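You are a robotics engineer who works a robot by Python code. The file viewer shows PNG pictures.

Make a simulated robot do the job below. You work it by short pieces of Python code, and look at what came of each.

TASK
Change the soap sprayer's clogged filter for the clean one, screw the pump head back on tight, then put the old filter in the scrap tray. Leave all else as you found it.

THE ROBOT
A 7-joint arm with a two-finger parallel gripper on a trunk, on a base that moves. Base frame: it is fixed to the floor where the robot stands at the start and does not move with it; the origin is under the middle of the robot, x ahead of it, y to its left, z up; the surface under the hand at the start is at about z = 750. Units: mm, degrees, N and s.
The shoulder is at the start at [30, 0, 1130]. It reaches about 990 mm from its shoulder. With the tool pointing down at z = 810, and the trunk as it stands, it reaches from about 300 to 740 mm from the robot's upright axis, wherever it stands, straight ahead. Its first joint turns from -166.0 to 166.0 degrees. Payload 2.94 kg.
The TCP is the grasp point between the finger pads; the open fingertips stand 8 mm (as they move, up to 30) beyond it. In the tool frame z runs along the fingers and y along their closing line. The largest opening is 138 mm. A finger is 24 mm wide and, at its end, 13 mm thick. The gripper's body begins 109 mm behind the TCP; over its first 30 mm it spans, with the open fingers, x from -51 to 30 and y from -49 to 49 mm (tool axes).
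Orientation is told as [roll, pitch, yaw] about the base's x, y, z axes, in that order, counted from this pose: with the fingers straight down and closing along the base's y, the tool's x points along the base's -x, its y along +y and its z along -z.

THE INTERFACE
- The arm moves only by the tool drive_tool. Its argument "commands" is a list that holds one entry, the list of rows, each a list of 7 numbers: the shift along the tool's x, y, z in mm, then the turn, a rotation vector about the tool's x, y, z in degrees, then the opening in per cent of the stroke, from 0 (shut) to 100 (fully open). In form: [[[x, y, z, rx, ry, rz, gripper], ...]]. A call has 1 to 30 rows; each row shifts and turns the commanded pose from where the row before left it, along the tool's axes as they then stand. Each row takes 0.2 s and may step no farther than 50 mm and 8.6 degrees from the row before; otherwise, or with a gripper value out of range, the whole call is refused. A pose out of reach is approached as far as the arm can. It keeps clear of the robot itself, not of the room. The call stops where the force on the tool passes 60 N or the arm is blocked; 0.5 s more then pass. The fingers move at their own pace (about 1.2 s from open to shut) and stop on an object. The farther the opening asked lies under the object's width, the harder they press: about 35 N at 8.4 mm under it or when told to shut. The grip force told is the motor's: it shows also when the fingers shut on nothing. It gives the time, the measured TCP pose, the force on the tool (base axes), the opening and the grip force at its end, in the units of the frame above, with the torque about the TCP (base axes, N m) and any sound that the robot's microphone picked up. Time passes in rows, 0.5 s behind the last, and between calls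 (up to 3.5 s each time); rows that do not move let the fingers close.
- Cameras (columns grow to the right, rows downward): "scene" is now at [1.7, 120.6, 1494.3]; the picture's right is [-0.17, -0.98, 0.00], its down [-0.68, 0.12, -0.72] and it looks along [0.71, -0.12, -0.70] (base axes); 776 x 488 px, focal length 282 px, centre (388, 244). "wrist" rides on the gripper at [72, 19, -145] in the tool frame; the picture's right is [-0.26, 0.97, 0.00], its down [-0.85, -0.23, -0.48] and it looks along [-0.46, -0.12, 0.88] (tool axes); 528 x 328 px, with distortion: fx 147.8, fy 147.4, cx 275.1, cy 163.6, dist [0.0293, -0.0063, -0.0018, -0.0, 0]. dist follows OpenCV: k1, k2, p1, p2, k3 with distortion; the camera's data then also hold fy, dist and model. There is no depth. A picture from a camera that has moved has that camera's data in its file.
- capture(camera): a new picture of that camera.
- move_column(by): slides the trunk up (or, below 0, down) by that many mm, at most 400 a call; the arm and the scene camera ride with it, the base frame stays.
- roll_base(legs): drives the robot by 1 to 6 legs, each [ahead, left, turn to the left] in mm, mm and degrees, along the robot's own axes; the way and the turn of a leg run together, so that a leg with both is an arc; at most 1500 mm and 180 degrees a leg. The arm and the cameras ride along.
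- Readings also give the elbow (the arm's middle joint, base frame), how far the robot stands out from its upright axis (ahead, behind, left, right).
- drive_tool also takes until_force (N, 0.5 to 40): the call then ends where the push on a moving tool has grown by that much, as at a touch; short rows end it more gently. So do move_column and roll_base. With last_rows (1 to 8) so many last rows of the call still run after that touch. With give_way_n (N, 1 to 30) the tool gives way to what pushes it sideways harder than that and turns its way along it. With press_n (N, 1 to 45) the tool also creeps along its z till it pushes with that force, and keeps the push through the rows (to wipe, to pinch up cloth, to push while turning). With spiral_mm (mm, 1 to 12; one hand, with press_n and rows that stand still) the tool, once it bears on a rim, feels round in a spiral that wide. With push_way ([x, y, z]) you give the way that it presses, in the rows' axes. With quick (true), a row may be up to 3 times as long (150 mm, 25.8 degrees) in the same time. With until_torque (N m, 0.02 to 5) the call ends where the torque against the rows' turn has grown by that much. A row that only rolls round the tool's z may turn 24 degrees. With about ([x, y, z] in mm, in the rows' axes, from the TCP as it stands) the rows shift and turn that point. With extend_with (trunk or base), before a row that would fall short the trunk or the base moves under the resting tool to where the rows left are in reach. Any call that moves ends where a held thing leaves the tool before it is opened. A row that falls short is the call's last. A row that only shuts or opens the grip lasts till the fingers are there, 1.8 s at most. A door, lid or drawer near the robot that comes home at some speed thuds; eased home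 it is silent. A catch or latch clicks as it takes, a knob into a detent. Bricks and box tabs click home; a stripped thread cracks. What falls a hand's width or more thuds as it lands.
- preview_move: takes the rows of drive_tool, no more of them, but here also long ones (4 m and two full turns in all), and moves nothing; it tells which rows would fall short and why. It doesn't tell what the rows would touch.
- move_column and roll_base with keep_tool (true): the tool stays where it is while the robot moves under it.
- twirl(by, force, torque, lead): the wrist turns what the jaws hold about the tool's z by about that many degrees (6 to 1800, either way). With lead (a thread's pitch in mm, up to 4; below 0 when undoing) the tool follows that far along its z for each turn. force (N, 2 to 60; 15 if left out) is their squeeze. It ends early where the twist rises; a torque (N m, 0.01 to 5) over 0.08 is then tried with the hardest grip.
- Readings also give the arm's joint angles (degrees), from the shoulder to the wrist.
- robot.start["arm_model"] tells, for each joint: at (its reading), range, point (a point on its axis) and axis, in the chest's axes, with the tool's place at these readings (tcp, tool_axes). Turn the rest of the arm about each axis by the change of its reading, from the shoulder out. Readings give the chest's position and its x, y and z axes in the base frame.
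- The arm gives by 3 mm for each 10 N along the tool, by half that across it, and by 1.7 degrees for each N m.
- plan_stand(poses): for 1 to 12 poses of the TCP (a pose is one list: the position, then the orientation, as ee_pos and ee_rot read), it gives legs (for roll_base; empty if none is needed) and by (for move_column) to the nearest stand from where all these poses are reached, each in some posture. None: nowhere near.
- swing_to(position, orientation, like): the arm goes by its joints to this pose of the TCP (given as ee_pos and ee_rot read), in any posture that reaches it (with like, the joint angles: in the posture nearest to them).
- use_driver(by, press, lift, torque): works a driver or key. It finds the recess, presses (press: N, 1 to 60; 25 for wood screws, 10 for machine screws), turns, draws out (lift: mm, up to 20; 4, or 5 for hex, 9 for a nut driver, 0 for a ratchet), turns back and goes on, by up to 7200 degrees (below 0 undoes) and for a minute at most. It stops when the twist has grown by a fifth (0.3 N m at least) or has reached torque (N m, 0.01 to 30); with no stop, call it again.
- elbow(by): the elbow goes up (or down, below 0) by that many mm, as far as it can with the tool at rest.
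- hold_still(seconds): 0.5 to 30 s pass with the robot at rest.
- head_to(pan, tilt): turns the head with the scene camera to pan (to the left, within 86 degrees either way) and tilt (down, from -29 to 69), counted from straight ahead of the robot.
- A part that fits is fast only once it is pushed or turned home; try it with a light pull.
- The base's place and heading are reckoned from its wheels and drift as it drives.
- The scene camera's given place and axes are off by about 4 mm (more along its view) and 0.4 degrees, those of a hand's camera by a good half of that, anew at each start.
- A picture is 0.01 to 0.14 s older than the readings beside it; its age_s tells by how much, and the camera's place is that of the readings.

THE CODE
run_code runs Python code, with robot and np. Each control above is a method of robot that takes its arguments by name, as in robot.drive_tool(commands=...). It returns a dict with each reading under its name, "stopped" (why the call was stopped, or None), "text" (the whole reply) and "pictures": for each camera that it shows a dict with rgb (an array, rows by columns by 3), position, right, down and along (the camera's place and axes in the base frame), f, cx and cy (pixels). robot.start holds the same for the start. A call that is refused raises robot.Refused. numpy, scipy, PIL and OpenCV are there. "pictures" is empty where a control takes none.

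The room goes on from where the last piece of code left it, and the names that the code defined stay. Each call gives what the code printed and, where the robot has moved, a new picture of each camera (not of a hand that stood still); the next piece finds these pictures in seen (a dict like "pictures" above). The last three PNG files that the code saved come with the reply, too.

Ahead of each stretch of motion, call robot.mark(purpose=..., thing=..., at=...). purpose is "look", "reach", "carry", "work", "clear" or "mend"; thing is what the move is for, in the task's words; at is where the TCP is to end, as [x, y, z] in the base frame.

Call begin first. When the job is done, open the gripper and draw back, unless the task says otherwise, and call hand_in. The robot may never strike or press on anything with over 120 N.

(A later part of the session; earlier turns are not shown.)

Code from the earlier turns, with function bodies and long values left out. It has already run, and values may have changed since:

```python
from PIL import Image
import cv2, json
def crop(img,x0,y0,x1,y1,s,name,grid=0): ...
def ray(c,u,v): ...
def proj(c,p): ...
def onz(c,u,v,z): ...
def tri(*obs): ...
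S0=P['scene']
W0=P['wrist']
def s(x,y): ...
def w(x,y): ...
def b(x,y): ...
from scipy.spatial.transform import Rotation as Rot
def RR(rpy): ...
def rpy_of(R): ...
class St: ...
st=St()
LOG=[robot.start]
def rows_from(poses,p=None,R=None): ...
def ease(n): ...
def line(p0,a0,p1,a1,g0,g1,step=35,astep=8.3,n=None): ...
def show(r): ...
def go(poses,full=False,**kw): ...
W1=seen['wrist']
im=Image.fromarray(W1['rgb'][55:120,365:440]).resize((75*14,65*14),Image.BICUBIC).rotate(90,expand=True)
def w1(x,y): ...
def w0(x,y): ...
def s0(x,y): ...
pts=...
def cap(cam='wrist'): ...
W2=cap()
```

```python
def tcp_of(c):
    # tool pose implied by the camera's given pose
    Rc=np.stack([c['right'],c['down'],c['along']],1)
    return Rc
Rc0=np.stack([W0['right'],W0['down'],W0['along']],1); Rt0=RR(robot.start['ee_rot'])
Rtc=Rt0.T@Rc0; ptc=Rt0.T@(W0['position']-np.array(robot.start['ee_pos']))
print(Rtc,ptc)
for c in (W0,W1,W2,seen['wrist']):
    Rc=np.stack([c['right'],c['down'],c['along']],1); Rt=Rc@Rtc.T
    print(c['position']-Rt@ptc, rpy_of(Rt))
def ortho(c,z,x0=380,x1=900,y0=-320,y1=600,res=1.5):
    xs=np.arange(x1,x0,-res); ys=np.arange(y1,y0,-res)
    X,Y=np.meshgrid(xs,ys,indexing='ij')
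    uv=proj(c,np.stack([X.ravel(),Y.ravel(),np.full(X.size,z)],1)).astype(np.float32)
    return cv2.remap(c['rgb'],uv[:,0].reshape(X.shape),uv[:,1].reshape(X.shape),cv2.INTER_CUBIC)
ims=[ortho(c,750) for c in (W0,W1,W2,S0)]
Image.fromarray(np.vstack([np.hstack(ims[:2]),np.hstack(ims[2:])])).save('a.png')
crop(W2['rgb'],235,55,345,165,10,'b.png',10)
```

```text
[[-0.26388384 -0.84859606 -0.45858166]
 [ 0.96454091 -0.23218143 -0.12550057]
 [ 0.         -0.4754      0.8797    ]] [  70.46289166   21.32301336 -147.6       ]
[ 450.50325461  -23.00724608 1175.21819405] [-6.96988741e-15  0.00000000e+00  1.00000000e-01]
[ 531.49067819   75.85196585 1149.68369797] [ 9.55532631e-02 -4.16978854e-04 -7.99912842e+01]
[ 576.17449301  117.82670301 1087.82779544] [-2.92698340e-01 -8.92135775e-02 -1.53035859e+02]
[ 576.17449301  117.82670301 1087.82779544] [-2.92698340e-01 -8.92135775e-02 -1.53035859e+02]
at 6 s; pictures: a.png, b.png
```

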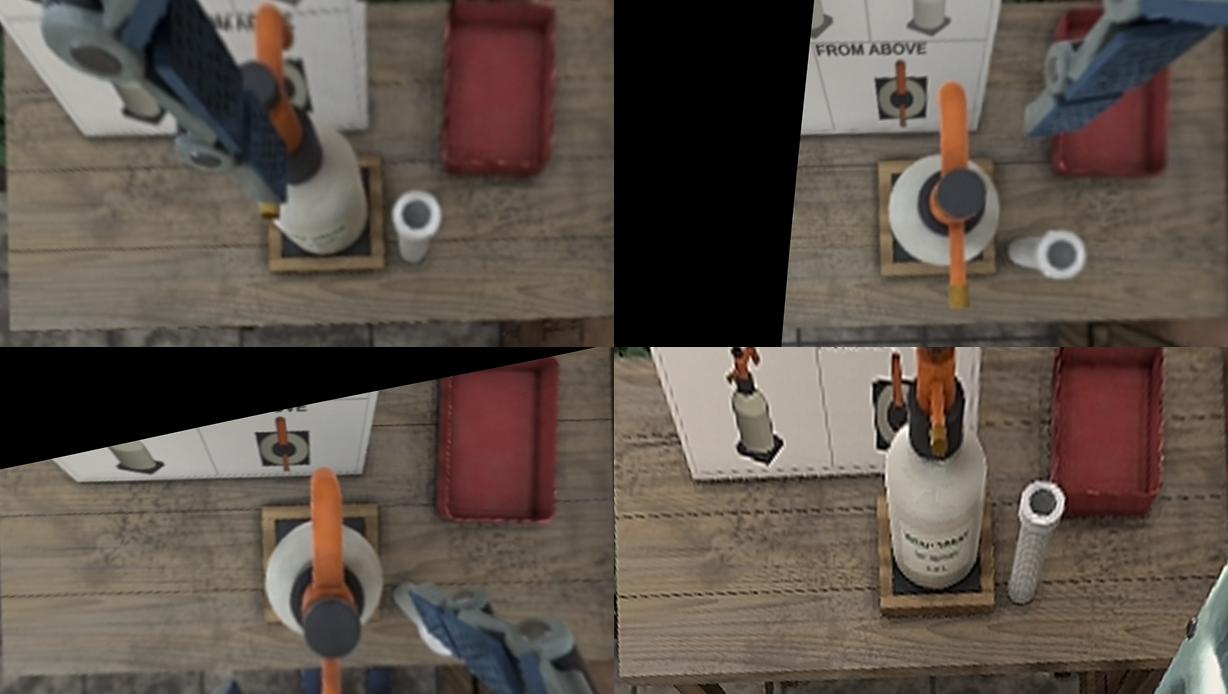

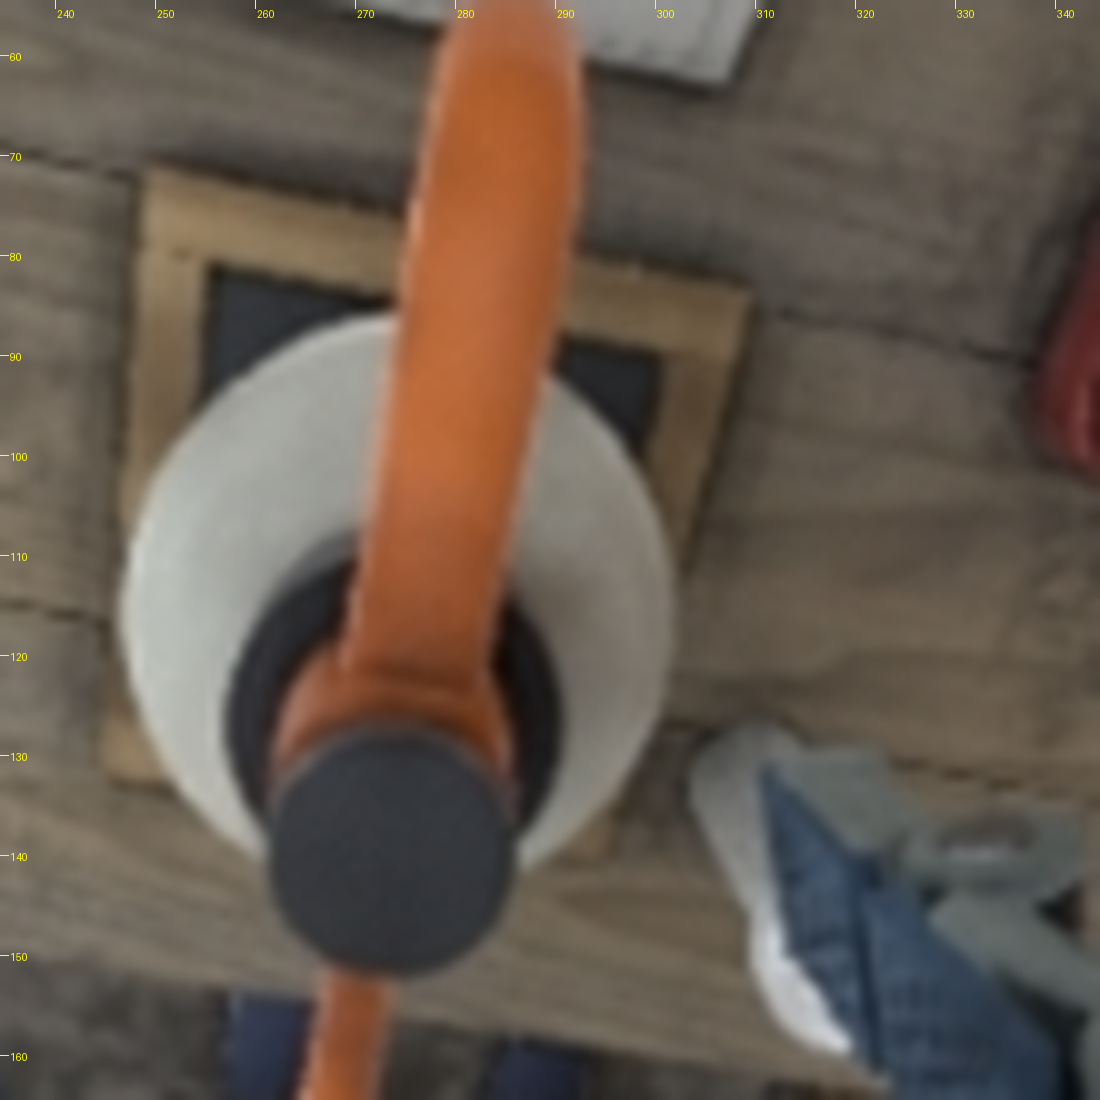

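```python
r=robot.capture(camera='wrist'); print(r['text']); print(r.keys()); print({a:b_ for a,b_ in r['pictures']['wrist'].items() if a!='rgb'})
for c in (W0,W1,W2):
    Rt=RR(c['tcp'][1]); Rc=np.stack([c['right'],c['down'],c['along']],1)
    print(Rt.T@(c['position']-np.array(c['tcp'][0])), Rot.from_matrix((Rt.T@Rc)@Rtc.T).as_rotvec(degrees=True))
```

```text
taken
dict_keys(['stopped', 'text', 'taken', 'pictures'])
{'position': array([ 649.2,  130.2, 1235.2]), 'right': array([ 0.2021, -0.9793, -0.0045]), 'down': array([-0.8598, -0.1797,  0.4779]), 'along': array([-0.4689, -0.0927, -0.8784]), 'f': 147.8, 'cx': 275.1, 'cy': 163.6, 'fy': 147.4, 'dist': array([ 0.0293, -0.0063, -0.0018, -0.    ,  0.    ]), 'model': 'radial', 'age_s': 0.02}
[  70.46289166   21.32301336 -147.6       ] [6.18592182e-15 3.75162365e-16 2.60998914e-16]
[  72.33071746   17.77068686 -147.        ] [-0.09555392 -0.00024294 -0.20871608]
[  71.47838573   18.11508229 -147.26413062] [ 0.09257047 -0.08991844 -0.16375626]
at 6 s; pictures: none, as the robot has not moved
```

```python
from scipy.optimize import least_squares
from scipy.ndimage import gaussian_filter, map_coordinates
def w2(x,y): return (W2,235+x/10-0.5,55+y/10-0.5)
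cams=[W0,W1,W2,S0]
def ci(c): return [i for i,k in enumerate(cams) if k is c][0]
F={'filter':(w0(181,444),w1(360,921),s0(762,610)),
'knob':(w0(812,722),w1(565,533),w2(392,855),s0(255,178)),
'nr':(w0(260,215),w1(272,703),w2(612,857),s0(635,985)),
'nl':(w0(728,68),w1(197,188),w2(105,778),s0(92,1085)),
'fr':(w0(348,601),w1(694,655),w2(752,292),s0(535,612)),
'fl':(w1(702,117),w2(145,165),s0(62,685)),
'inr':(w0(322,252),w1(312,648),s0(563,955)),
'inl':(w0(680,145),w1(262,250),s0(150,1025)),
'ifl':(w1(647,198),w2(208,262)),
'ifr':(w0(388,560),w2(662,350)),
'cardbr':(w0(417,680),w1(810,576),w2(728,86)),
}
# table texture matches
def patch(c,x,y,z,h=45,res=1.5):
    xs=np.arange(-h,h+.1,res);X,Y=np.meshgrid(x+xs,y+xs,indexing='ij')
    uv=proj(c,np.stack([X.ravel(),Y.ravel(),np.full(X.size,z)],1))
    if uv[:,0].min()<1 or uv[:,1].min()<1 or uv[:,0].max()>c['rgb'].shape[1]-2 or uv[:,1].max()>c['rgb'].shape[0]-2: return None
    g=map_coordinates(c['rgb'].astype(float).mean(2),[uv[:,1],uv[:,0]],order=3).reshape(X.shape)
    return (gaussian_filter(g,1.3)-gaussian_filter(g,7)).astype(np.float32)
def match(ca,cb,x,y,z=750):
    a=patch(ca,x,y,z,36); b_=patch(cb,x,y,z,54)
    if a is None or b_ is None: return None
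    m=cv2.matchTemplate(b_,a,cv2.TM_CCOEFF_NORMED); i,j=np.unravel_index(m.argmax(),m.shape)
    if min(i,j)==0 or max(i,j)==m.shape[0]-1: return None
    di=0.5*(m[i-1,j]-m[i+1,j])/(m[i-1,j]-2*m[i,j]+m[i+1,j]); dj=0.5*(m[i,j-1]-m[i,j+1])/(m[i,j-1]-2*m[i,j]+m[i,j+1])
    return x+(i+di-12)*1.5,y+(j+dj-12)*1.5,m[i,j]
TB=[]
for x,y in [(560,-140),(590,-170),(500,-200),(460,-120),(450,20),(450,120),(460,240),(520,260),(600,260),(560,340),(480,360),(600,420),(520,480),(460,500),(640,-20),(720,-10),(570,-240),(650,-260)]:
    ob=[(W0,*proj(W0,[x,y,750])[0])]; out=[]
    for c in (W1,W2,S0):
        m=match(W0,c,x,y)
        if m and m[2]>0.72: ob.append((c,*proj(c,[m[0],m[1],750])[0])); out.append((ci(c),round(m[0]-x,1),round(m[1]-y,1),round(float(m[2]),2)))
    print((x,y),out)
    if len(ob)>1: TB.append(((x,y),ob))
```

```text
(560, -140) [(2, np.float64(5.3), np.float64(9.8), 0.82), (3, np.float64(9.2), np.float64(9.3), 0.78)]
(590, -170) [(1, np.float64(-1.9), np.float64(10.1), 0.82), (2, np.float64(5.5), np.float64(9.7), 0.8), (3, np.float64(9.0), np.float64(9.4), 0.86)]
(500, -200) [(1, np.float64(-1.5), np.float64(10.5), 0.91), (3, np.float64(9.3), np.float64(9.0), 0.81)]
(460, -120) []
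(450, 20) [(1, np.float64(-2.2), np.float64(8.3), 0.82), (3, np.float64(6.8), np.float64(9.6), 0.75)]
(450, 120) [(1, np.float64(-2.4), np.float64(11.8), 0.77)]
(460, 240) [(1, np.float64(-1.5), np.float64(8.2), 0.94), (2, np.float64(3.5), np.float64(10.5), 0.94), (3, np.float64(5.3), np.float64(8.2), 0.87)]
(520, 260) [(1, np.float64(-1.2), np.float64(8.1), 0.78), (2, np.float64(3.9), np.float64(10.8), 0.91), (3, np.float64(5.3), np.float64(8.3), 0.79)]
(600, 260) [(1, np.float64(-1.0), np.float64(8.4), 0.86), (2, np.float64(4.1), np.float64(10.8), 0.87), (3, np.float64(5.5), np.float64(9.3), 0.8)]
(560, 340) [(2, np.float64(3.4), np.float64(11.3), 0.9), (3, np.float64(4.4), np.float64(9.8), 0.78)]
(480, 360) [(2, np.float64(3.1), np.float64(10.3), 0.96), (3, np.float64(4.3), np.float64(7.6), 0.88)]
(600, 420) [(2, np.float64(3.6), np.float64(11.4), 0.93), (3, np.float64(3.9), np.float64(9.4), 0.92)]
(520, 480) [(2, np.float64(2.9), np.float64(11.0), 0.96), (3, np.float64(2.8), np.float64(8.8), 0.85)]
(460, 500) [(2, np.float64(2.5), np.float64(10.9), 0.85), (3, np.float64(2.7), np.float64(7.4), 0.79)]
(640, -20) []
(720, -10) []
(570, -240) [(1, np.float64(-1.9), np.float64(10.4), 0.9), (2, np.float64(4.9), np.float64(9.8), 0.93), (3, np.float64(9.8), np.float64(8.7), 0.86)]
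(650, -260) []
at 6 s; pictures: none, as the robot has not moved
```

```python
def adj(c,d):
    # d: 3 shift (camera axes, mm), 3 turn (camera axes, deg)
    Rc=np.stack([c['right'],c['down'],c['along']],1); U,_,V=np.linalg.svd(Rc); Rc=U@V
    Rn=Rc@Rot.from_rotvec(d[3:6],degrees=True).as_matrix()
    k=dict(c); k['position']=np.array(c['position'])+Rc@d[:3]; k['right'],k['down'],k['along']=Rn.T
    return k
names=list(F); X0=np.array([tri(*F[n])[0] for n in names]); T0=np.array([t[0] for t in TB],float)
nw=3
def unpack(x):
    mw=x[:6]; ms=x[6:12]; pv=x[12:12+6*nw].reshape(nw,6); k=12+6*nw
    zt=x[k]; X=x[k+1:k+1+X0.size].reshape(-1,3); T=x[k+1+X0.size:].reshape(-1,2)
    cc=[adj(cams[i],mw+pv[i]) for i in range(nw)]+[adj(S0,ms)]
    return mw,ms,pv,zt,X,T,cc
def res(x):
    mw,ms,pv,zt,X,T,cc=unpack(x); r=[]
    r+=list(mw/[2.5,2.5,3,.3,.3,.3]); r+=list(ms/[4,4,6,.4,.4,.4]); r+=list((pv/[.8,.8,.6,.1,.1,.1]).ravel()); r.append((zt-750)/8)
    for n,p in zip(names,X):
        for c,u,v in F[n]: r+=list((proj(cc[ci(c)],p)[0]-[u,v])/0.45)
    for (xy,ob),p in zip(TB,T):
        for c,u,v in ob: r+=list((proj(cc[ci(c)],[*p,zt])[0]-[u,v])/0.2)
    return np.array(r)
x0=np.r_[np.zeros(12+6*nw),750,X0.ravel(),T0.ravel()]
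sol=least_squares(res,x0); mw,ms,pv,zt,X,T,cc=unpack(sol.x)
np.set_printoptions(precision=2,suppress=True,linewidth=160)
cov=np.linalg.inv(sol.jac.T@sol.jac); sd=np.sqrt(np.diag(cov))
print('rms',np.sqrt(np.mean(sol.fun**2)));print('mw',mw,sd[:6]);print('ms',ms);print(pv);print('zt',zt,sd[12+6*nw])
for i,(n,p) in enumerate(zip(names,X)): print(n,p,sd[13+6*nw+3*i:16+6*nw+3*i])
```

```text
rms 0.542972225370489
mw [ 5.54  0.76  0.93 -0.22  0.07 -0.17] [0.94 1.54 2.29 0.13 0.13 0.2 ]
ms [ 3.16 -0.15  0.78 -0.05  0.14  0.2 ]
[[ 0.39 -0.18 -0.05 -0.02  0.   -0.04]
 [ 0.16  0.65 -0.37 -0.04  0.03 -0.08]
 [ 0.02 -0.39  0.45  0.03 -0.02  0.09]]
zt 752.6366463570523 4.129038375390277
filter [529.66 -13.32 902.26] [1.28 1.15 3.84]
knob [ 579.86  112.89 1037.19] [0.88 0.93 2.87]
nr [499.52  28.18 772.92] [1.12 1.11 4.44]
nl [493.69 193.45 772.71] [1.22 1.51 4.4 ]
fr [663.18  32.29 766.84] [1.53 1.2  4.81]
fl [659.19 198.71 767.79] [1.63 1.6  4.94]
inr [516.64  47.84 771.33] [1.43 1.19 4.86]
inl [513.79 175.86 770.81] [1.4  1.49 4.73]
ifl [640.65 178.51 777.21] [1.55 1.69 9.25]
ifr [645.4   52.3  767.48] [1.53 1.38 5.93]
cardbr [707.11  53.57 762.7 ] [1.89 1.36 6.08]
at 6 s; pictures: none, as the robot has not moved
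```

```python
from PIL import ImageDraw
def multi(specs,name,s=12,cols=2):
    ims=[]
    for img,x0,y0,wd,ht in specs:
        crop(img,x0,y0,x0+wd,y0+ht,s,'/tmp/t.png',5); ims.append(Image.open('/tmp/t.png').copy())
    w_,h_=ims[0].size; rows=(len(ims)+cols-1)//cols
    o=Image.new('RGB',(w_*cols,h_*rows))
    for i,m in enumerate(ims): o.paste(m,((i%cols)*w_,(i//cols)*h_))
    o.save(name)
br=lambda im: np.clip(255*(im/255.)**0.7,0,255).astype(np.uint8)
multi([(br(W0['rgb']),185,152,45,48),(br(W0['rgb']),320,120,45,48)],'a.png',14)
multi([(br(W1['rgb']),195,148,45,48),(br(W1['rgb']),310,120,45,48)],'b.png',14)
multi([(br(W2['rgb']),205,145,45,48),(br(W2['rgb']),298,120,45,48)],'c.png',14)
```

```text
at 6 s; pictures: b.png, t.png, c.png
```

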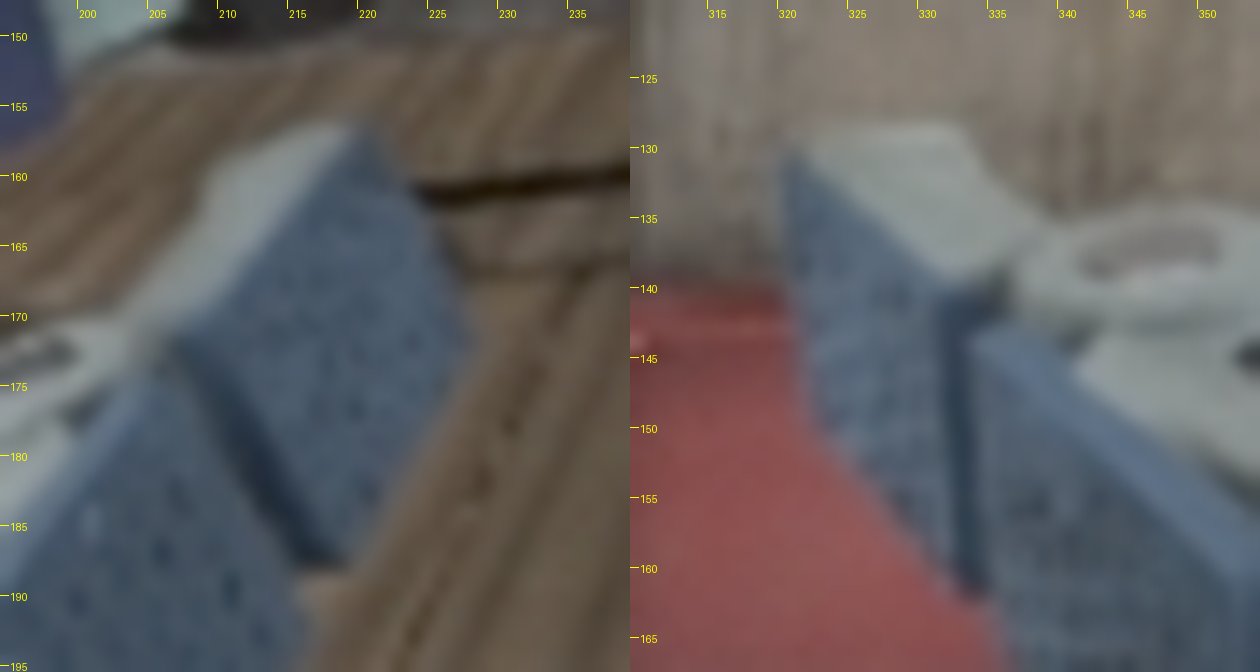

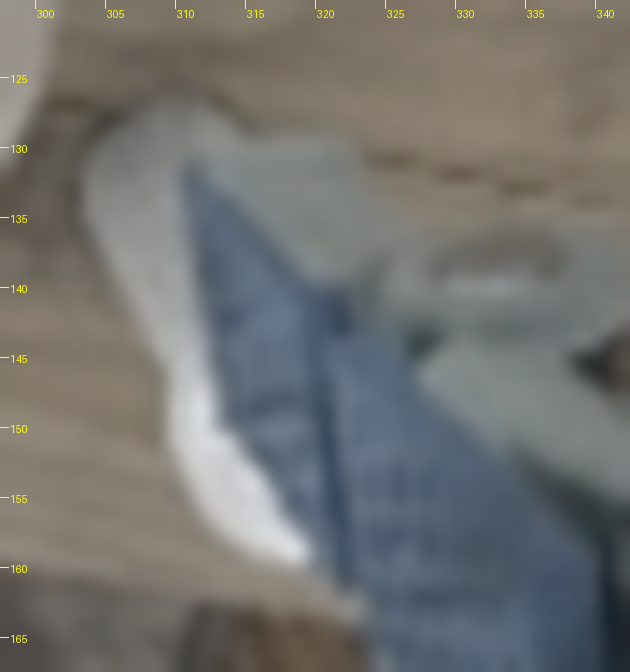

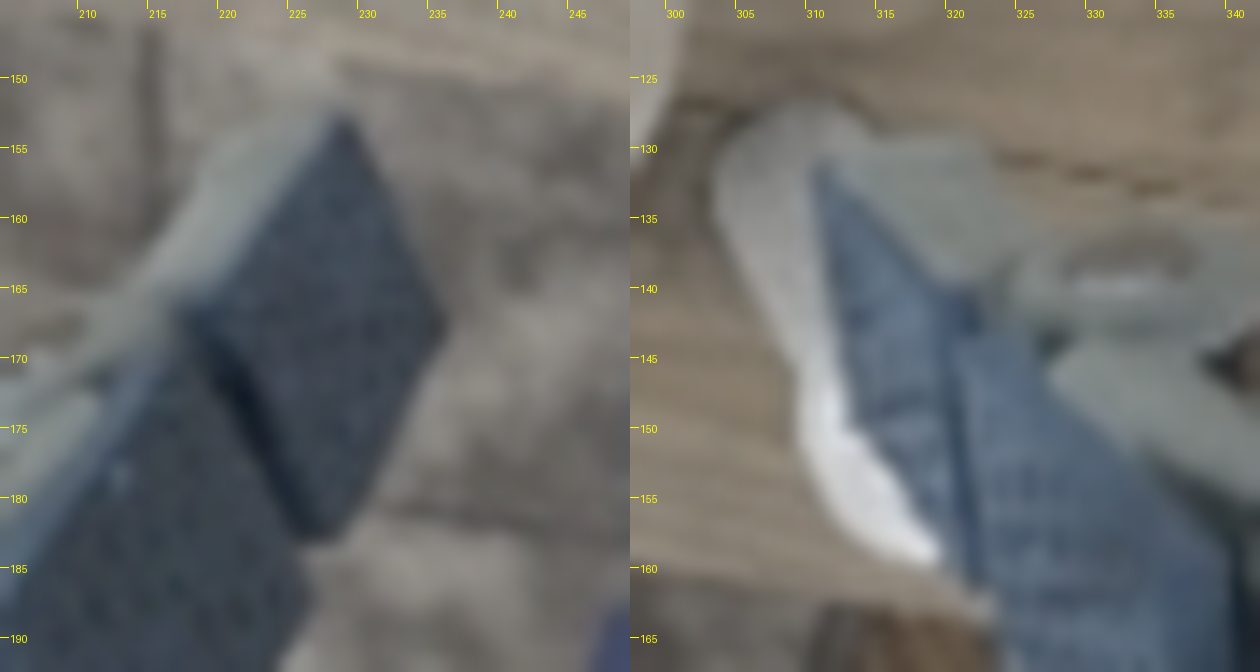

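```python
U_,_,V_=np.linalg.svd(Rtc); RtcN=U_@V_
ptcN=np.array([72,19,-146.])
def camfrom(tp,tR,m,base=W0):
    k=dict(base); Rc=tR@RtcN@Rot.from_rotvec(m[3:6],degrees=True).as_matrix()
    k['position']=np.array(tp)+tR@(ptcN+m[:3]); k['right'],k['down'],k['along']=Rc.T; return k
FING=[(138.2,[((1,-1),(209.8,161.5)),((-1,-1),(219,177.5)),((1,1),(332.3,130.7))]),
(118.1,[((1,-1),(220.7,155.9)),((-1,-1),(228.6,172.0)),((1,1),(320.0,130.2)),((-1,1),(322.2,149.8))]),
(98.9,[((1,-1),(229.3,152.4)),((-1,-1),(236.6,167.8)),((1,1),(310.2,131.0)),((-1,1),(313.0,149.7))])]
def toolpose(c,mode):
    if mode=='ee': return np.array(c['tcp'][0]),RR(c['tcp'][1])
    Rc=np.stack([c['right'],c['down'],c['along']],1); U,_,V=np.linalg.svd(Rc@RtcN.T); Rt=U@V
    return c['position']-Rt@np.array([71.5,19,-147.3]),Rt
def fit(mode,fing=True):
    TP=[toolpose(c,mode) for c in cams[:3]]
    def un(x):
        mw=x[:6]; ms=x[6:12]; pv=x[12:30].reshape(3,6); zt=x[30]; fz=x[31:34]; fo=x[34]; fw=x[35]
        X=x[36:36+X0.size].reshape(-1,3); T=x[36+X0.size:].reshape(-1,2)
        cc=[camfrom(TP[i][0]+pv[i,:3],Rot.from_rotvec(pv[i,3:],degrees=True).as_matrix()@TP[i][1],mw,cams[i]) for i in range(3)]+[adj(S0,ms)]
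        return mw,ms,pv,zt,fz,fo,fw,X,T,cc
    def rs(x):
        mw,ms,pv,zt,fz,fo,fw,X,T,cc=un(x); r=[]
        r+=list(mw/[2.5,2.5,3,.3,.3,.3]); r+=list(ms/[4,4,6,.4,.4,.4]); r+=list((pv/[1,1,1,.12,.12,.12]).ravel()); r+=[(zt-750)/8,(fz[0]-8)/2,fo/1.5,(fw-12)/1]
        for n,p in zip(names,X):
            for c,u,v in F[n]: r+=list((proj(cc[ci(c)],p)[0]-[u,v])/0.45)
        for (xy,ob),p in zip(TB,T):
            for c,u,v in ob: r+=list((proj(cc[ci(c)],[*p,zt])[0]-[u,v])/0.2)
        ct=camfrom(np.zeros(3),np.eye(3),mw)
        for i,(op,L) in enumerate(FING):
            for (sx,sy),uv in L: r+=list((proj(ct,[sx*fw,sy*(op/2+fo),fz[i]])[0]-uv)/(0.4 if fing else 40))
        return np.array(r)
    sol=least_squares(rs,np.r_[np.zeros(30),750,8,12,16,0,12,X0.ravel(),T0.ravel()]); o=un(sol.x)
    print(mode,'chi2',(sol.fun**2).sum(),'mw',o[0],'ms',o[1]);print(o[2]);print('zt',o[3],'fz',o[4],o[5],o[6]);print('filter',o[7][0],'knob',o[7][1],'frame c',o[7][2:6].mean(0),'fing res',sol.fun[-22:]*0.4)
    return o
oe=fit('ee'); oc=fit('cam')
```

```text
ee chi2 63.243009900410364 mw [-2.4   4.95  1.21 -0.28  0.1  -0.18] ms [ 3.36  1.39 -1.05 -0.13  0.23  0.25]
[[ 0.01  1.08  0.32 -0.01 -0.02 -0.07]
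 [ 0.12 -0.71  0.7  -0.01 -0.    0.15]
 [-0.02 -0.17 -0.93  0.02  0.01 -0.05]]
zt 746.9663634188697 fz [ 7.1  16.48 22.19] 0.5789163313309292 11.809775182963936
filter [529.69 -15.13 897.69] knob [ 580.45  112.04 1033.52] frame c [579.46 112.14 764.49] fing res [ 0.1  -0.11 -0.11  0.24 -0.15 -0.17 -0.12 -0.04  0.01 -0.08 -0.03  0.31  0.12 -0.24 -0.   -0.36  0.05  0.19 -0.01  0.28  0.07 -0.08]
cam chi2 59.729839073482964 mw [-2.48  5.01  1.14 -0.23  0.07 -0.17] ms [ 2.91  1.01  1.06 -0.11  0.15  0.19]
[[-0.11  0.64  0.05 -0.03 -0.02  0.03]
 [ 0.23 -0.62  0.9  -0.03  0.03  0.08]
 [-0.06  0.15 -0.88 -0.01 -0.03 -0.1 ]]
zt 749.4808979719322 fz [ 7.2  16.61 22.35] 0.6320056242002213 11.815513425250332
filter [529.49 -13.26 899.59] knob [ 579.87  113.23 1034.64] frame c [578.84 113.47 766.93] fing res [ 0.11 -0.09 -0.1   0.26 -0.15 -0.19 -0.1  -0.03  0.02 -0.07 -0.03  0.3   0.14 -0.25  0.01 -0.35  0.07  0.2   0.    0.27  0.08 -0.09]
at 6 s; pictures: none, as the robot has not moved
```

```python
MW=(oe[0]+oc[0])/2; MS=(oe[1]+oc[1])/2
CC=oc[9]
def circ(c,r,ax=(0,0,1),n=72):
    ax=np.array(ax,float);ax/=np.linalg.norm(ax); u=np.cross(ax,[1,0,0] if abs(ax[0])<.9 else [0,1,0]);u/=np.linalg.norm(u);v=np.cross(ax,u)
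    t=np.linspace(0,2*np.pi,n); return np.array(c)+r*(np.outer(np.cos(t),u)+np.outer(np.sin(t),v))
def over(c,box,s,curves,name=None,gam=0.75):
    x0,y0,x1,y1=box
    img=np.clip(255*(c['rgb']/255.)**gam,0,255).astype(np.uint8)
    im=Image.fromarray(img[y0:y1,x0:x1]).resize(((x1-x0)*s,(y1-y0)*s),Image.BICUBIC); d=ImageDraw.Draw(im)
    cols=[(255,255,0),(0,255,255),(0,255,0),(255,0,255),(255,0,0),(80,120,255)]
    for i,cv in enumerate(curves):
        uv=(proj(c,cv)-[x0,y0]+0.5)*s
        for p in uv: d.ellipse([p[0]-1,p[1]-1,p[0]+1,p[1]+1],fill=cols[i%6])
    for x in range((x0//10+1)*10,x1,10):
        X=(x-x0+0.5)*s; d.line([(X,0),(X,8)],fill=(255,255,0)); d.text((X+2,8),str(x),fill=(255,255,0))
    for y in range((y0//10+1)*10,y1,10):
        Y=(y-y0+0.5)*s; d.line([(0,Y),(8,Y)],fill=(255,255,0)); d.text((10,Y-4),str(y),fill=(255,255,0))
    if name: im.save(name)
    return im
def hcat(ims,name):
    o=Image.new('RGB',(sum(i.size[0] for i in ims),max(i.size[1] for i in ims)));x=0
    for i in ims: o.paste(i,(x,0)); x+=i.size[0]
    o.save(name)
A=np.array([579.7,113.2])
cv=[circ([*A,1034.6],17,n=36),circ([*A,972],30,n=48),circ([*A,940],30,n=48),circ([529.5,-13.3,899.6],26,n=36),circ([529.5,-13.3,749.5],19,n=36),circ([*A,890],63,n=60)]
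over(CC[3],(325,200,415,305),11,cv,'a.png',0.6)
hcat([over(CC[0],(265,105,360,195),7,cv),over(CC[1],(255,60,335,160),7,cv)],'b.png')
over(CC[2],(240,80,310,160),10,cv,'c.png')
for n,v in pts.items():
    print(n,tri(*[(CC[ci(c)],u,v_) for c,u,v_ in v]))
```

```text
filter top (array([529.5, -13.2, 899.6]), [1.0, 0.5, 0.7])
knob (array([ 579.8,  113.1, 1035.1]), [1.1, 0.9, 0.4])
nozzle (array([ 490.2,  111.3, 1007.2]), [1.1, 0.8, 0.5])
frame nr (array([498.3,  28.9, 771.8]), [1.2, 0.8, 0.4])
frame nl (array([494. , 194.5, 768.3]), [1.2, 0.8, 0.6])
frame fr (array([661.3,  32.8, 766.2]), [2.1, 2.3, 1.8])
handle (array([666.5, 117.6, 990.7]), [3.4, 2.4, 1.9])
at 6 s; pictures: a.png, b.png, c.png
```

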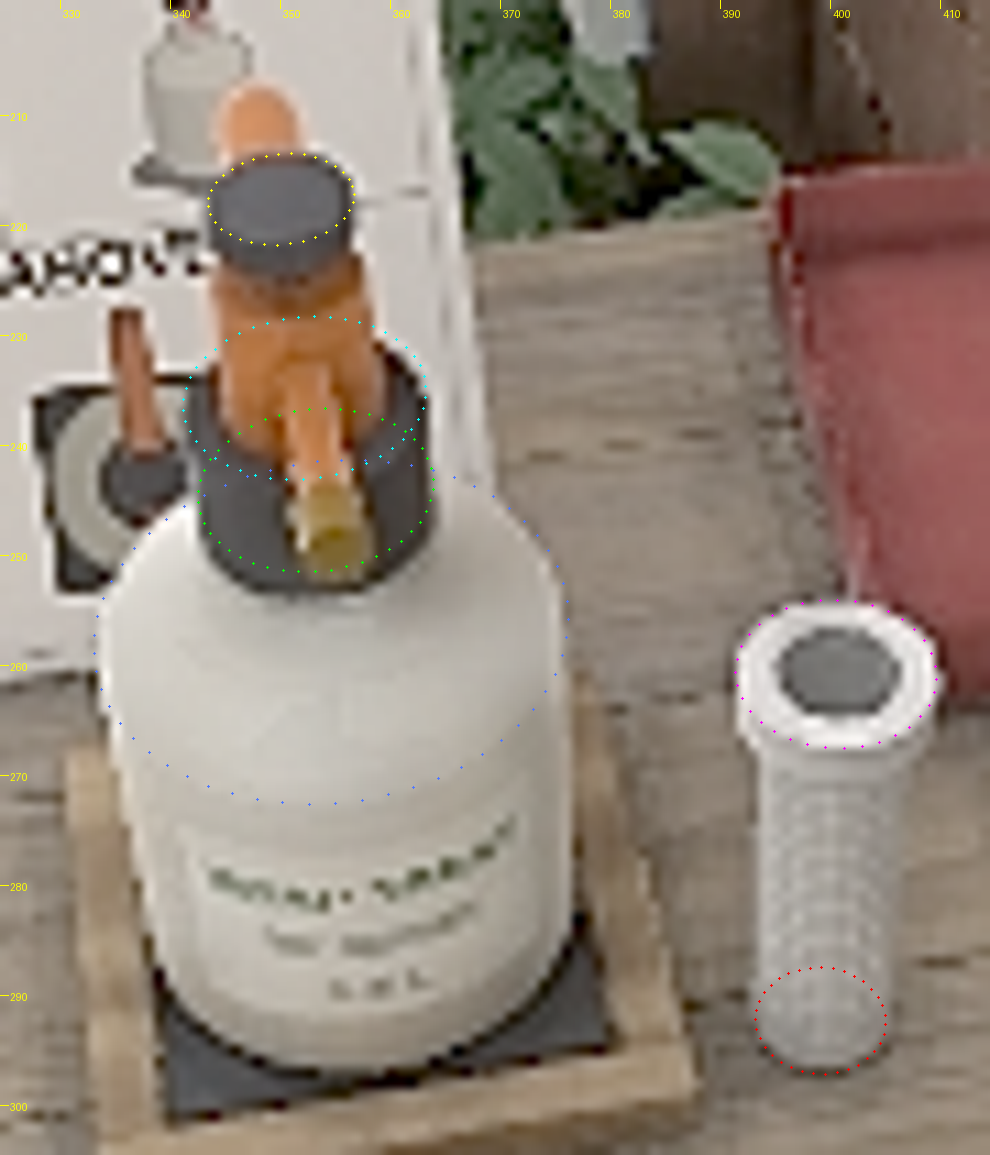

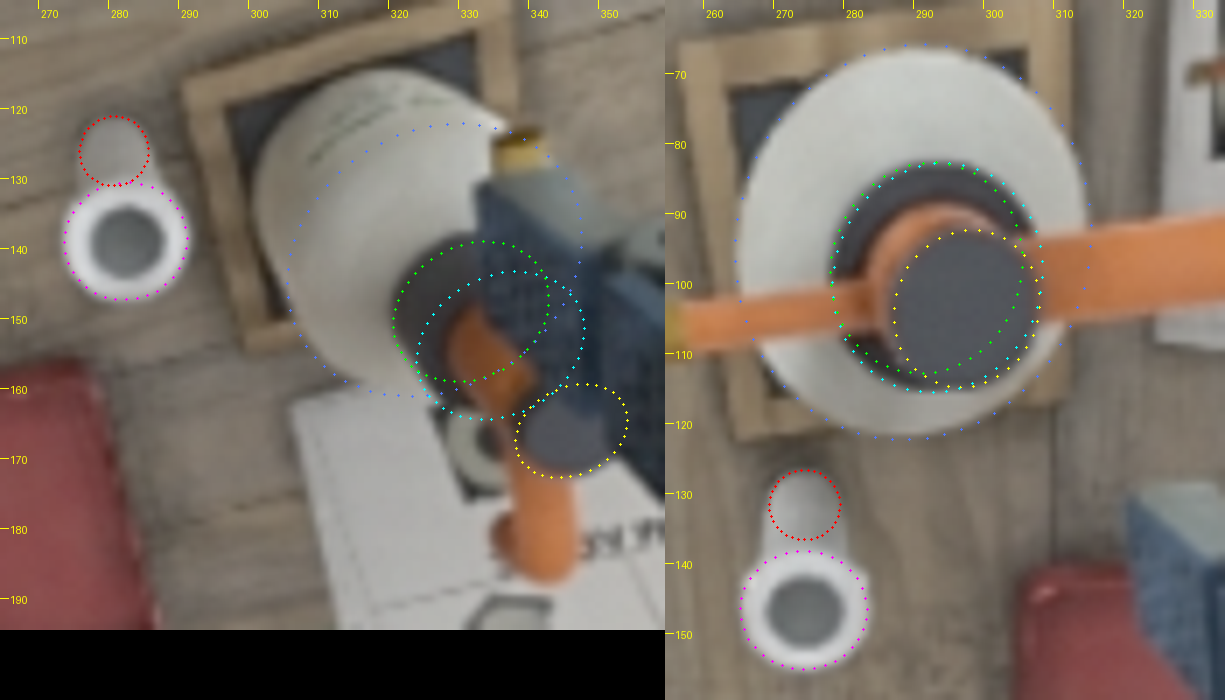

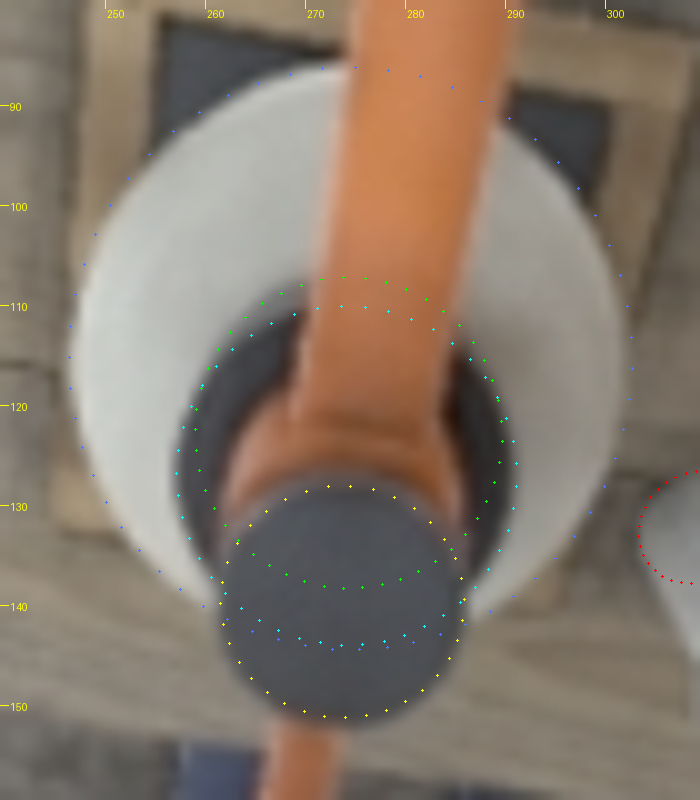

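```python
def cal(c,mode='mix'):
    p1,R1=toolpose(c,'ee'); p2,R2=toolpose(c,'cam')
    if mode=='ee': p,R=p1,R1
    elif mode=='cam': p,R=p2,R2
    else: p=(p1+p2)/2; R=R1@Rot.from_rotvec(Rot.from_matrix(R1.T@R2).as_rotvec()/2).as_matrix()
    k=camfrom(p,R,MW,c); k['tp']=p; k['tR']=R; return k
A=np.array([580.0,112.7])
r=go(line(st.p,[0,0,-153],[*A,969],[0,0,-166],72,60,step=25),full=True)
W3=cap(); c=cal(W3); print(toolpose(W3,'ee')[0],toolpose(W3,'cam')[0],rpy_of(toolpose(W3,'cam')[1]))
cv=[circ([*A,1034.5],17.5,n=36),circ([*A,967],30.3,n=48),circ([*A,932],30.3,n=48)]
over(c,(200,100,350,250),7,cv,'a.png')
```

```text
time_s: 8.0
ee_pos: [581.9, 112.0, 968.9]
ee_rot: [-0.1, -0.2, -166.1]
ft_force: [0.4, 0.2, -0.5]
wrist_torque: [-0.01, -0.02, 0.0]
opening: 82.4
grip_force: 0.0
joint angles: [-35.0, 42.7, -36.5, 83.7, 27.1, 62.7, 159.2]
elbow: [256.9, 134.5, 1375.4]
joints allow a turn about the tool's z of: [30.0, -360.0]
trunk travel left (down, up): [-350.0, 104.0]
robot x, y, heading: [1.5, 1.2, -0.1]
stands out: [680.0, 283.0, 283.0, 283.0]
chest position: [0.2, 0.5, 1130.1]
chest axes: [[1.0, 0.0, 0.0], [0.0, 1.0, 0.0], [0.0, 0.0, 1.0]]
head pan, tilt: [-10.0, 44.0]
[581.9 112.  968.9] [582.13 112.1  968.35] [  -0.13   -0.17 -165.95]
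at 8 s; pictures: scene, wrist, a.png
```

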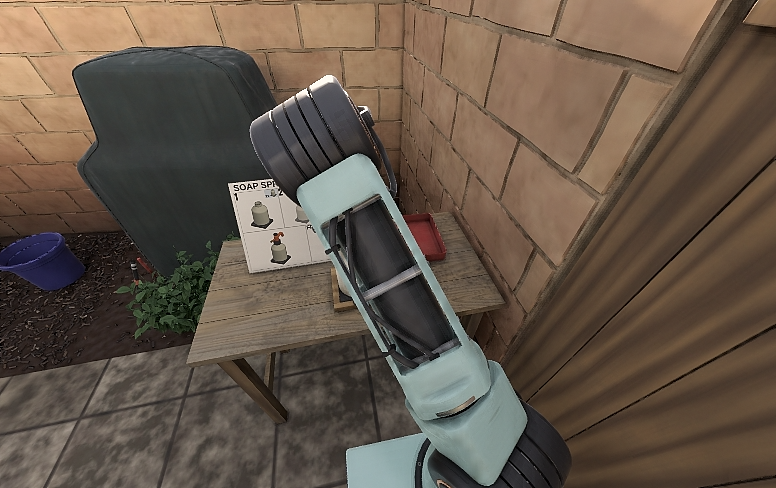

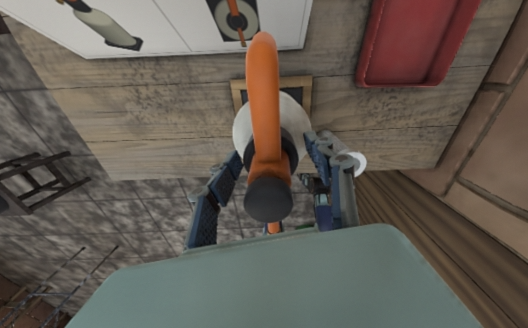

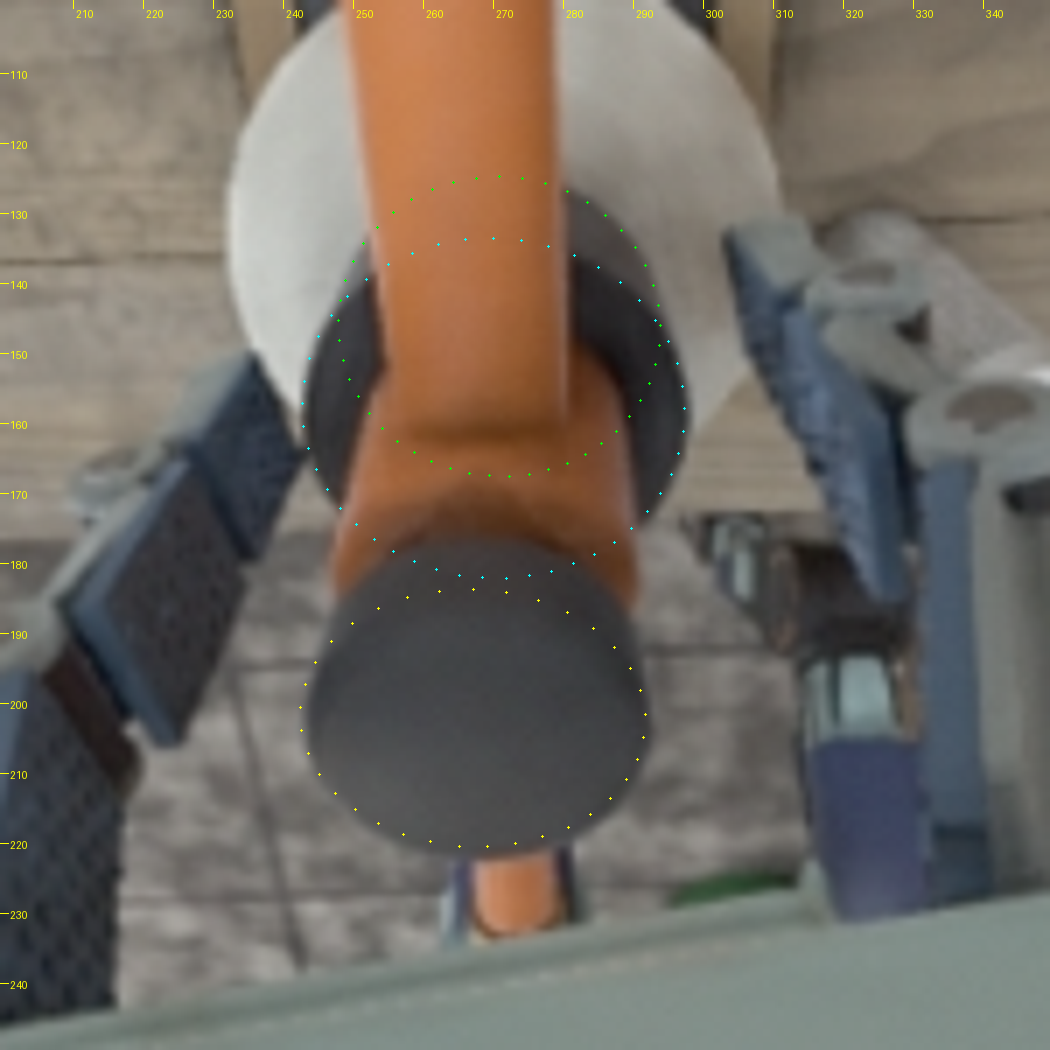

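```python
st.off=np.zeros(3)
p=st.p+[-2.1,0.4,0]
r=go([(p,st.R,52),(p,st.R,47),(p,st.R,0),(p,st.R,0),(p,st.R,0)],full=True)
W4=cap(); c=cal(W4); print(toolpose(W4,'ee')[0],toolpose(W4,'cam')[0])
over(c,(200,100,350,250),7,cv,'a.png')
```

```text
time_s: 9.3
ee_pos: [578.6, 113.0, 968.6]
ee_rot: [0.0, -0.2, -166.1]
ft_force: [0.1, -1.0, 0.6]
mean force: [0.61, -0.09, 0.02]
wrist_torque: [-0.04, -0.01, 0.04]
opening: 60.4
grip_force: 33.6
joint angles: [-35.3, 42.4, -36.6, 84.3, 27.0, 62.5, 159.4]
elbow: [256.7, 134.7, 1379.5]
joints allow a turn about the tool's z of: [30.0, -360.0]
trunk travel left (down, up): [-350.0, 104.0]
robot x, y, heading: [1.5, 1.2, -0.1]
stands out: [678.0, 283.0, 283.0, 283.0]
chest position: [0.2, 0.5, 1130.1]
chest axes: [[1.0, 0.0, 0.0], [0.0, 1.0, 0.0], [0.0, 0.0, 1.0]]
head pan, tilt: [-10.0, 44.0]
[578.6 113.  968.6] [577.95 112.87 968.04]
at 9 s; pictures: scene, wrist, a.png
```

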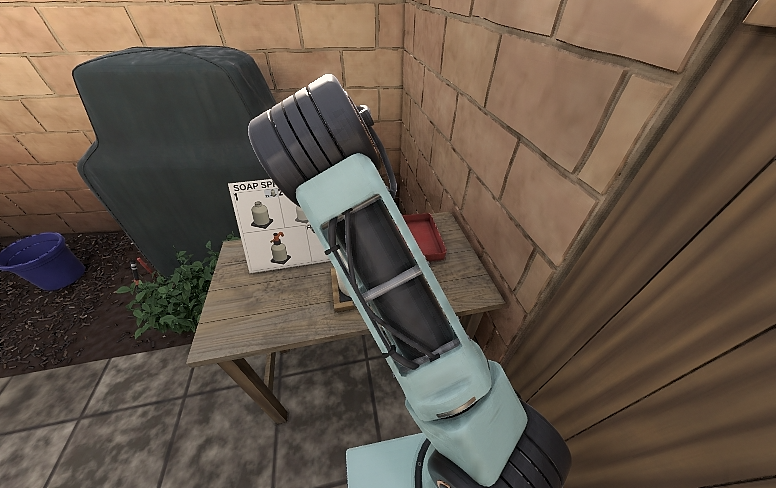

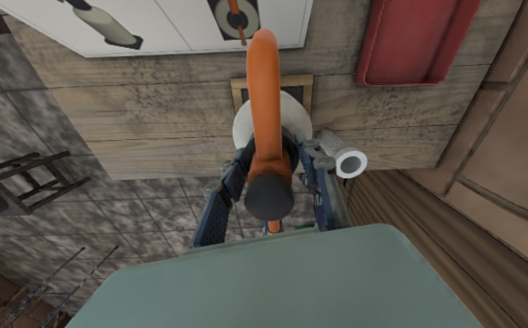

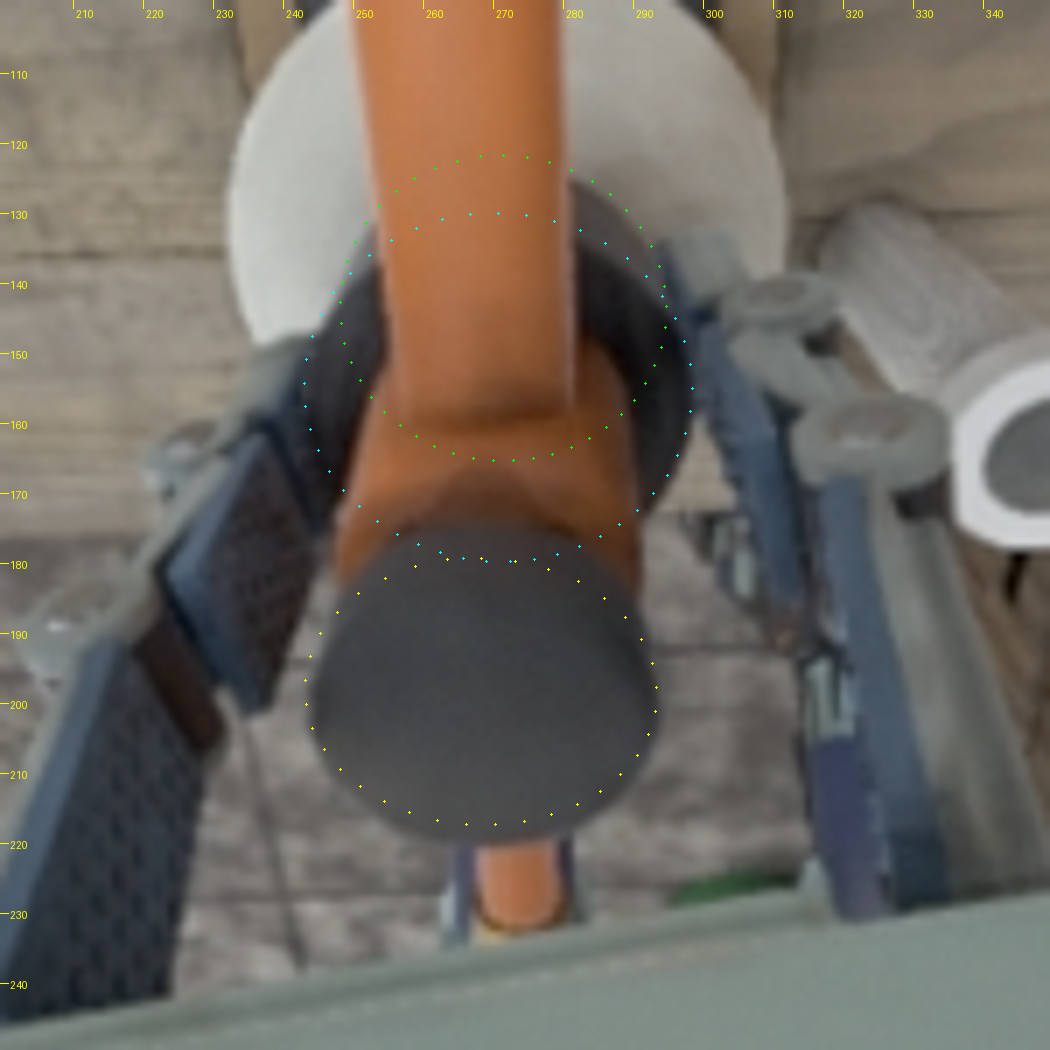

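```python
def go(poses,full=False,quiet=False,resync=None,**kw):
    rows=rows_from(poses)
    r=robot.drive_tool(commands=[rows],**kw); LOG.append(r); st.last=r
    st.g=poses[-1][2]
    if (r['stopped'] and resync is not False) or resync:
        st.p=np.array(r['ee_pos'],float); st.R=RR(r['ee_rot'])
    else:
        st.p=np.array(poses[-1][0],float); st.R=poses[-1][1]
    if full or r['stopped']: print(r['text'])
    elif not quiet: brief(r)
    return r
def brief(r):
    extra=[l for l in r['text'].split('\n') if any(k in l.lower() for k in ('sound','click','thud','crack','short','heard','mean'))]
    print(r['time_s'],r['ee_pos'],r['ee_rot'],'F',r['ft_force'],'T',r['wrist_torque'],'op',r['opening'],r['grip_force'],'j7',r['joint angles'][6],extra)
robot.mark(purpose='work',thing='pump head (unscrew)',at=[579,113,972])
st.yaw=-166.; P0=st.p.copy()
for k in range(5):
    ps=[(st.p,RR([0,0,st.yaw+1.5*(i+1)]),0) for i in range(2)]; st.yaw+=3
    r=go(ps)
    if abs(r['wrist_torque'][2])>1.8 or r['stopped']: break
```

```text
10.0 [578.2, 113.2, 968.7] [0.1, -0.1, -164.3] F [3.1, -0.2, 0.6] T [0.02, -0.04, -0.56] op 60.4 34.0 j7 157.8 []
10.6 [578.1, 113.2, 968.7] [0.0, -0.1, -161.2] F [2.4, -0.8, 0.0] T [-0.04, 0.07, -0.62] op 60.4 34.4 j7 155.1 []
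11.2 [578.7, 113.0, 969.7] [0.0, 0.0, -158.2] F [2.7, 0.5, 0.7] T [0.03, 0.0, -0.59] op 60.4 34.3 j7 152.4 []
11.8 [578.6, 113.0, 969.8] [0.0, 0.1, -155.3] F [3.5, 0.5, 0.9] T [-0.02, 0.03, -0.53] op 60.4 34.0 j7 149.9 []
12.4 [578.5, 113.0, 969.8] [0.1, 0.1, -152.1] F [2.8, 0.2, 1.0] T [-0.02, 0.05, -0.42] op 60.4 34.1 j7 147.1 []
at 12 s; pictures: scene, wrist
```

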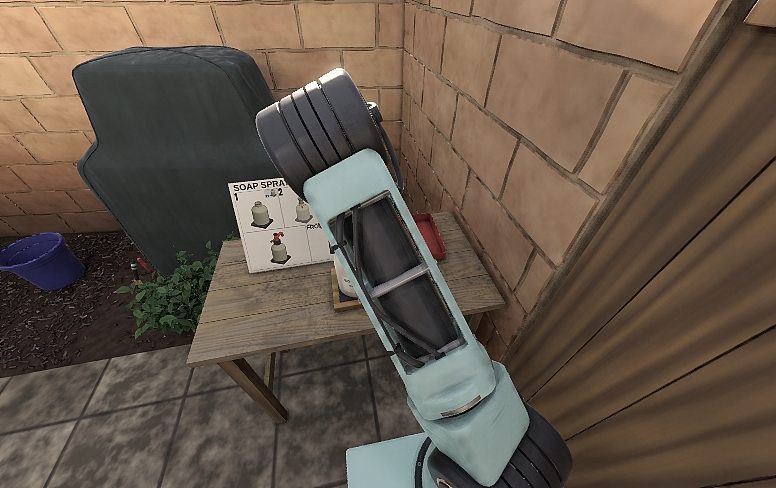

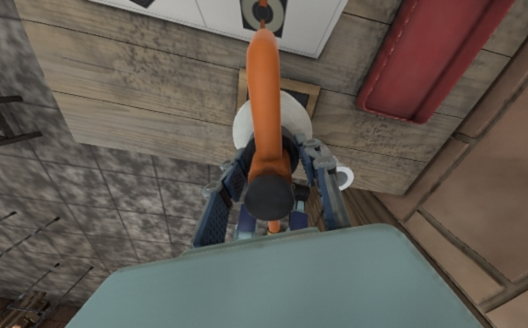

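```python
def turn(dyaw,lead,g=0,astep=8.3,dz=0,dxy=(0,0),**kw):
    n=max(1,int(np.ceil(abs(dyaw)/astep)))
    ps=[(st.p+np.array([dxy[0],dxy[1],lead*dyaw/360+dz])*(i+1)/n,RR([0,0,st.yaw+dyaw*(i+1)/n]),g) for i in range(n)]
    st.yaw+=dyaw
    return go(ps,**kw)
WS=[]
for d in (25,41,83,83,83):
    r=turn(d,3.5); WS.append(cap())
    if r['stopped'] or np.linalg.norm(r['ft_force'])>12 or abs(r['wrist_torque'][2])>0.7: break
print(st.yaw,st.p,r['text'])
ims=[Image.fromarray(c['rgb']) for c in WS]
o=Image.new('RGB',(528*2,328*3))
for i,m in enumerate(ims): o.paste(m,((i%2)*528,(i//2)*328))
o.save('a.png')
```

```text
13.5 [577.6, 113.7, 969.3] [0.2, 0.0, -126.3] F [2.4, -0.9, -1.9] T [0.03, -0.1, -0.13] op 60.4 34.4 j7 124.2 []
14.8 [577.9, 113.5, 969.7] [0.0, -0.2, -85.3] F [0.6, -0.9, -3.5] T [-0.23, 0.05, 0.0] op 60.4 33.9 j7 87.9 []
17.1 [578.5, 112.4, 971.9] [0.1, -0.2, -2.0] F [0.5, -0.5, -4.5] T [-0.16, -0.04, -0.08] op 60.4 34.0 j7 13.6 []
19.4 [576.5, 113.4, 972.8] [-0.1, -0.1, 81.1] F [1.0, -0.7, -2.9] T [-0.01, 0.01, -0.04] op 60.4 33.7 j7 -60.4 []
21.7 [579.0, 112.4, 973.4] [0.1, 0.0, 164.1] F [0.1, -0.6, -4.4] T [-0.02, -0.08, -0.05] op 60.4 33.7 j7 -134.2 []
164.0 [577.9  113.1  972.06] time_s: 21.7
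ee_pos: [579.0, 112.4, 973.4]
ee_rot: [0.1, 0.0, 164.1]
ft_force: [0.1, -0.6, -4.4]
wrist_torque: [-0.02, -0.08, -0.05]
opening: 60.4
grip_force: 33.7
joint angles: [12.1, 41.8, 36.5, 84.5, -26.7, 62.6, -134.2]
elbow: [289.9, -35.6, 1380.5]
joints allow a turn about the tool's z of: [360.0, -50.0]
trunk travel left (down, up): [-350.0, 104.0]
robot x, y, heading: [1.5, 1.2, -0.1]
stands out: [667.0, 283.0, 283.0, 283.0]
chest position: [0.6, 0.6, 1130.1]
chest axes: [[1.0, 0.0, -0.0005], [0.0, 1.0, -0.0001], [0.0005, 0.0001, 1.0]]
head pan, tilt: [-10.0, 44.0]
at 22 s; pictures: scene, wrist, a.png
```

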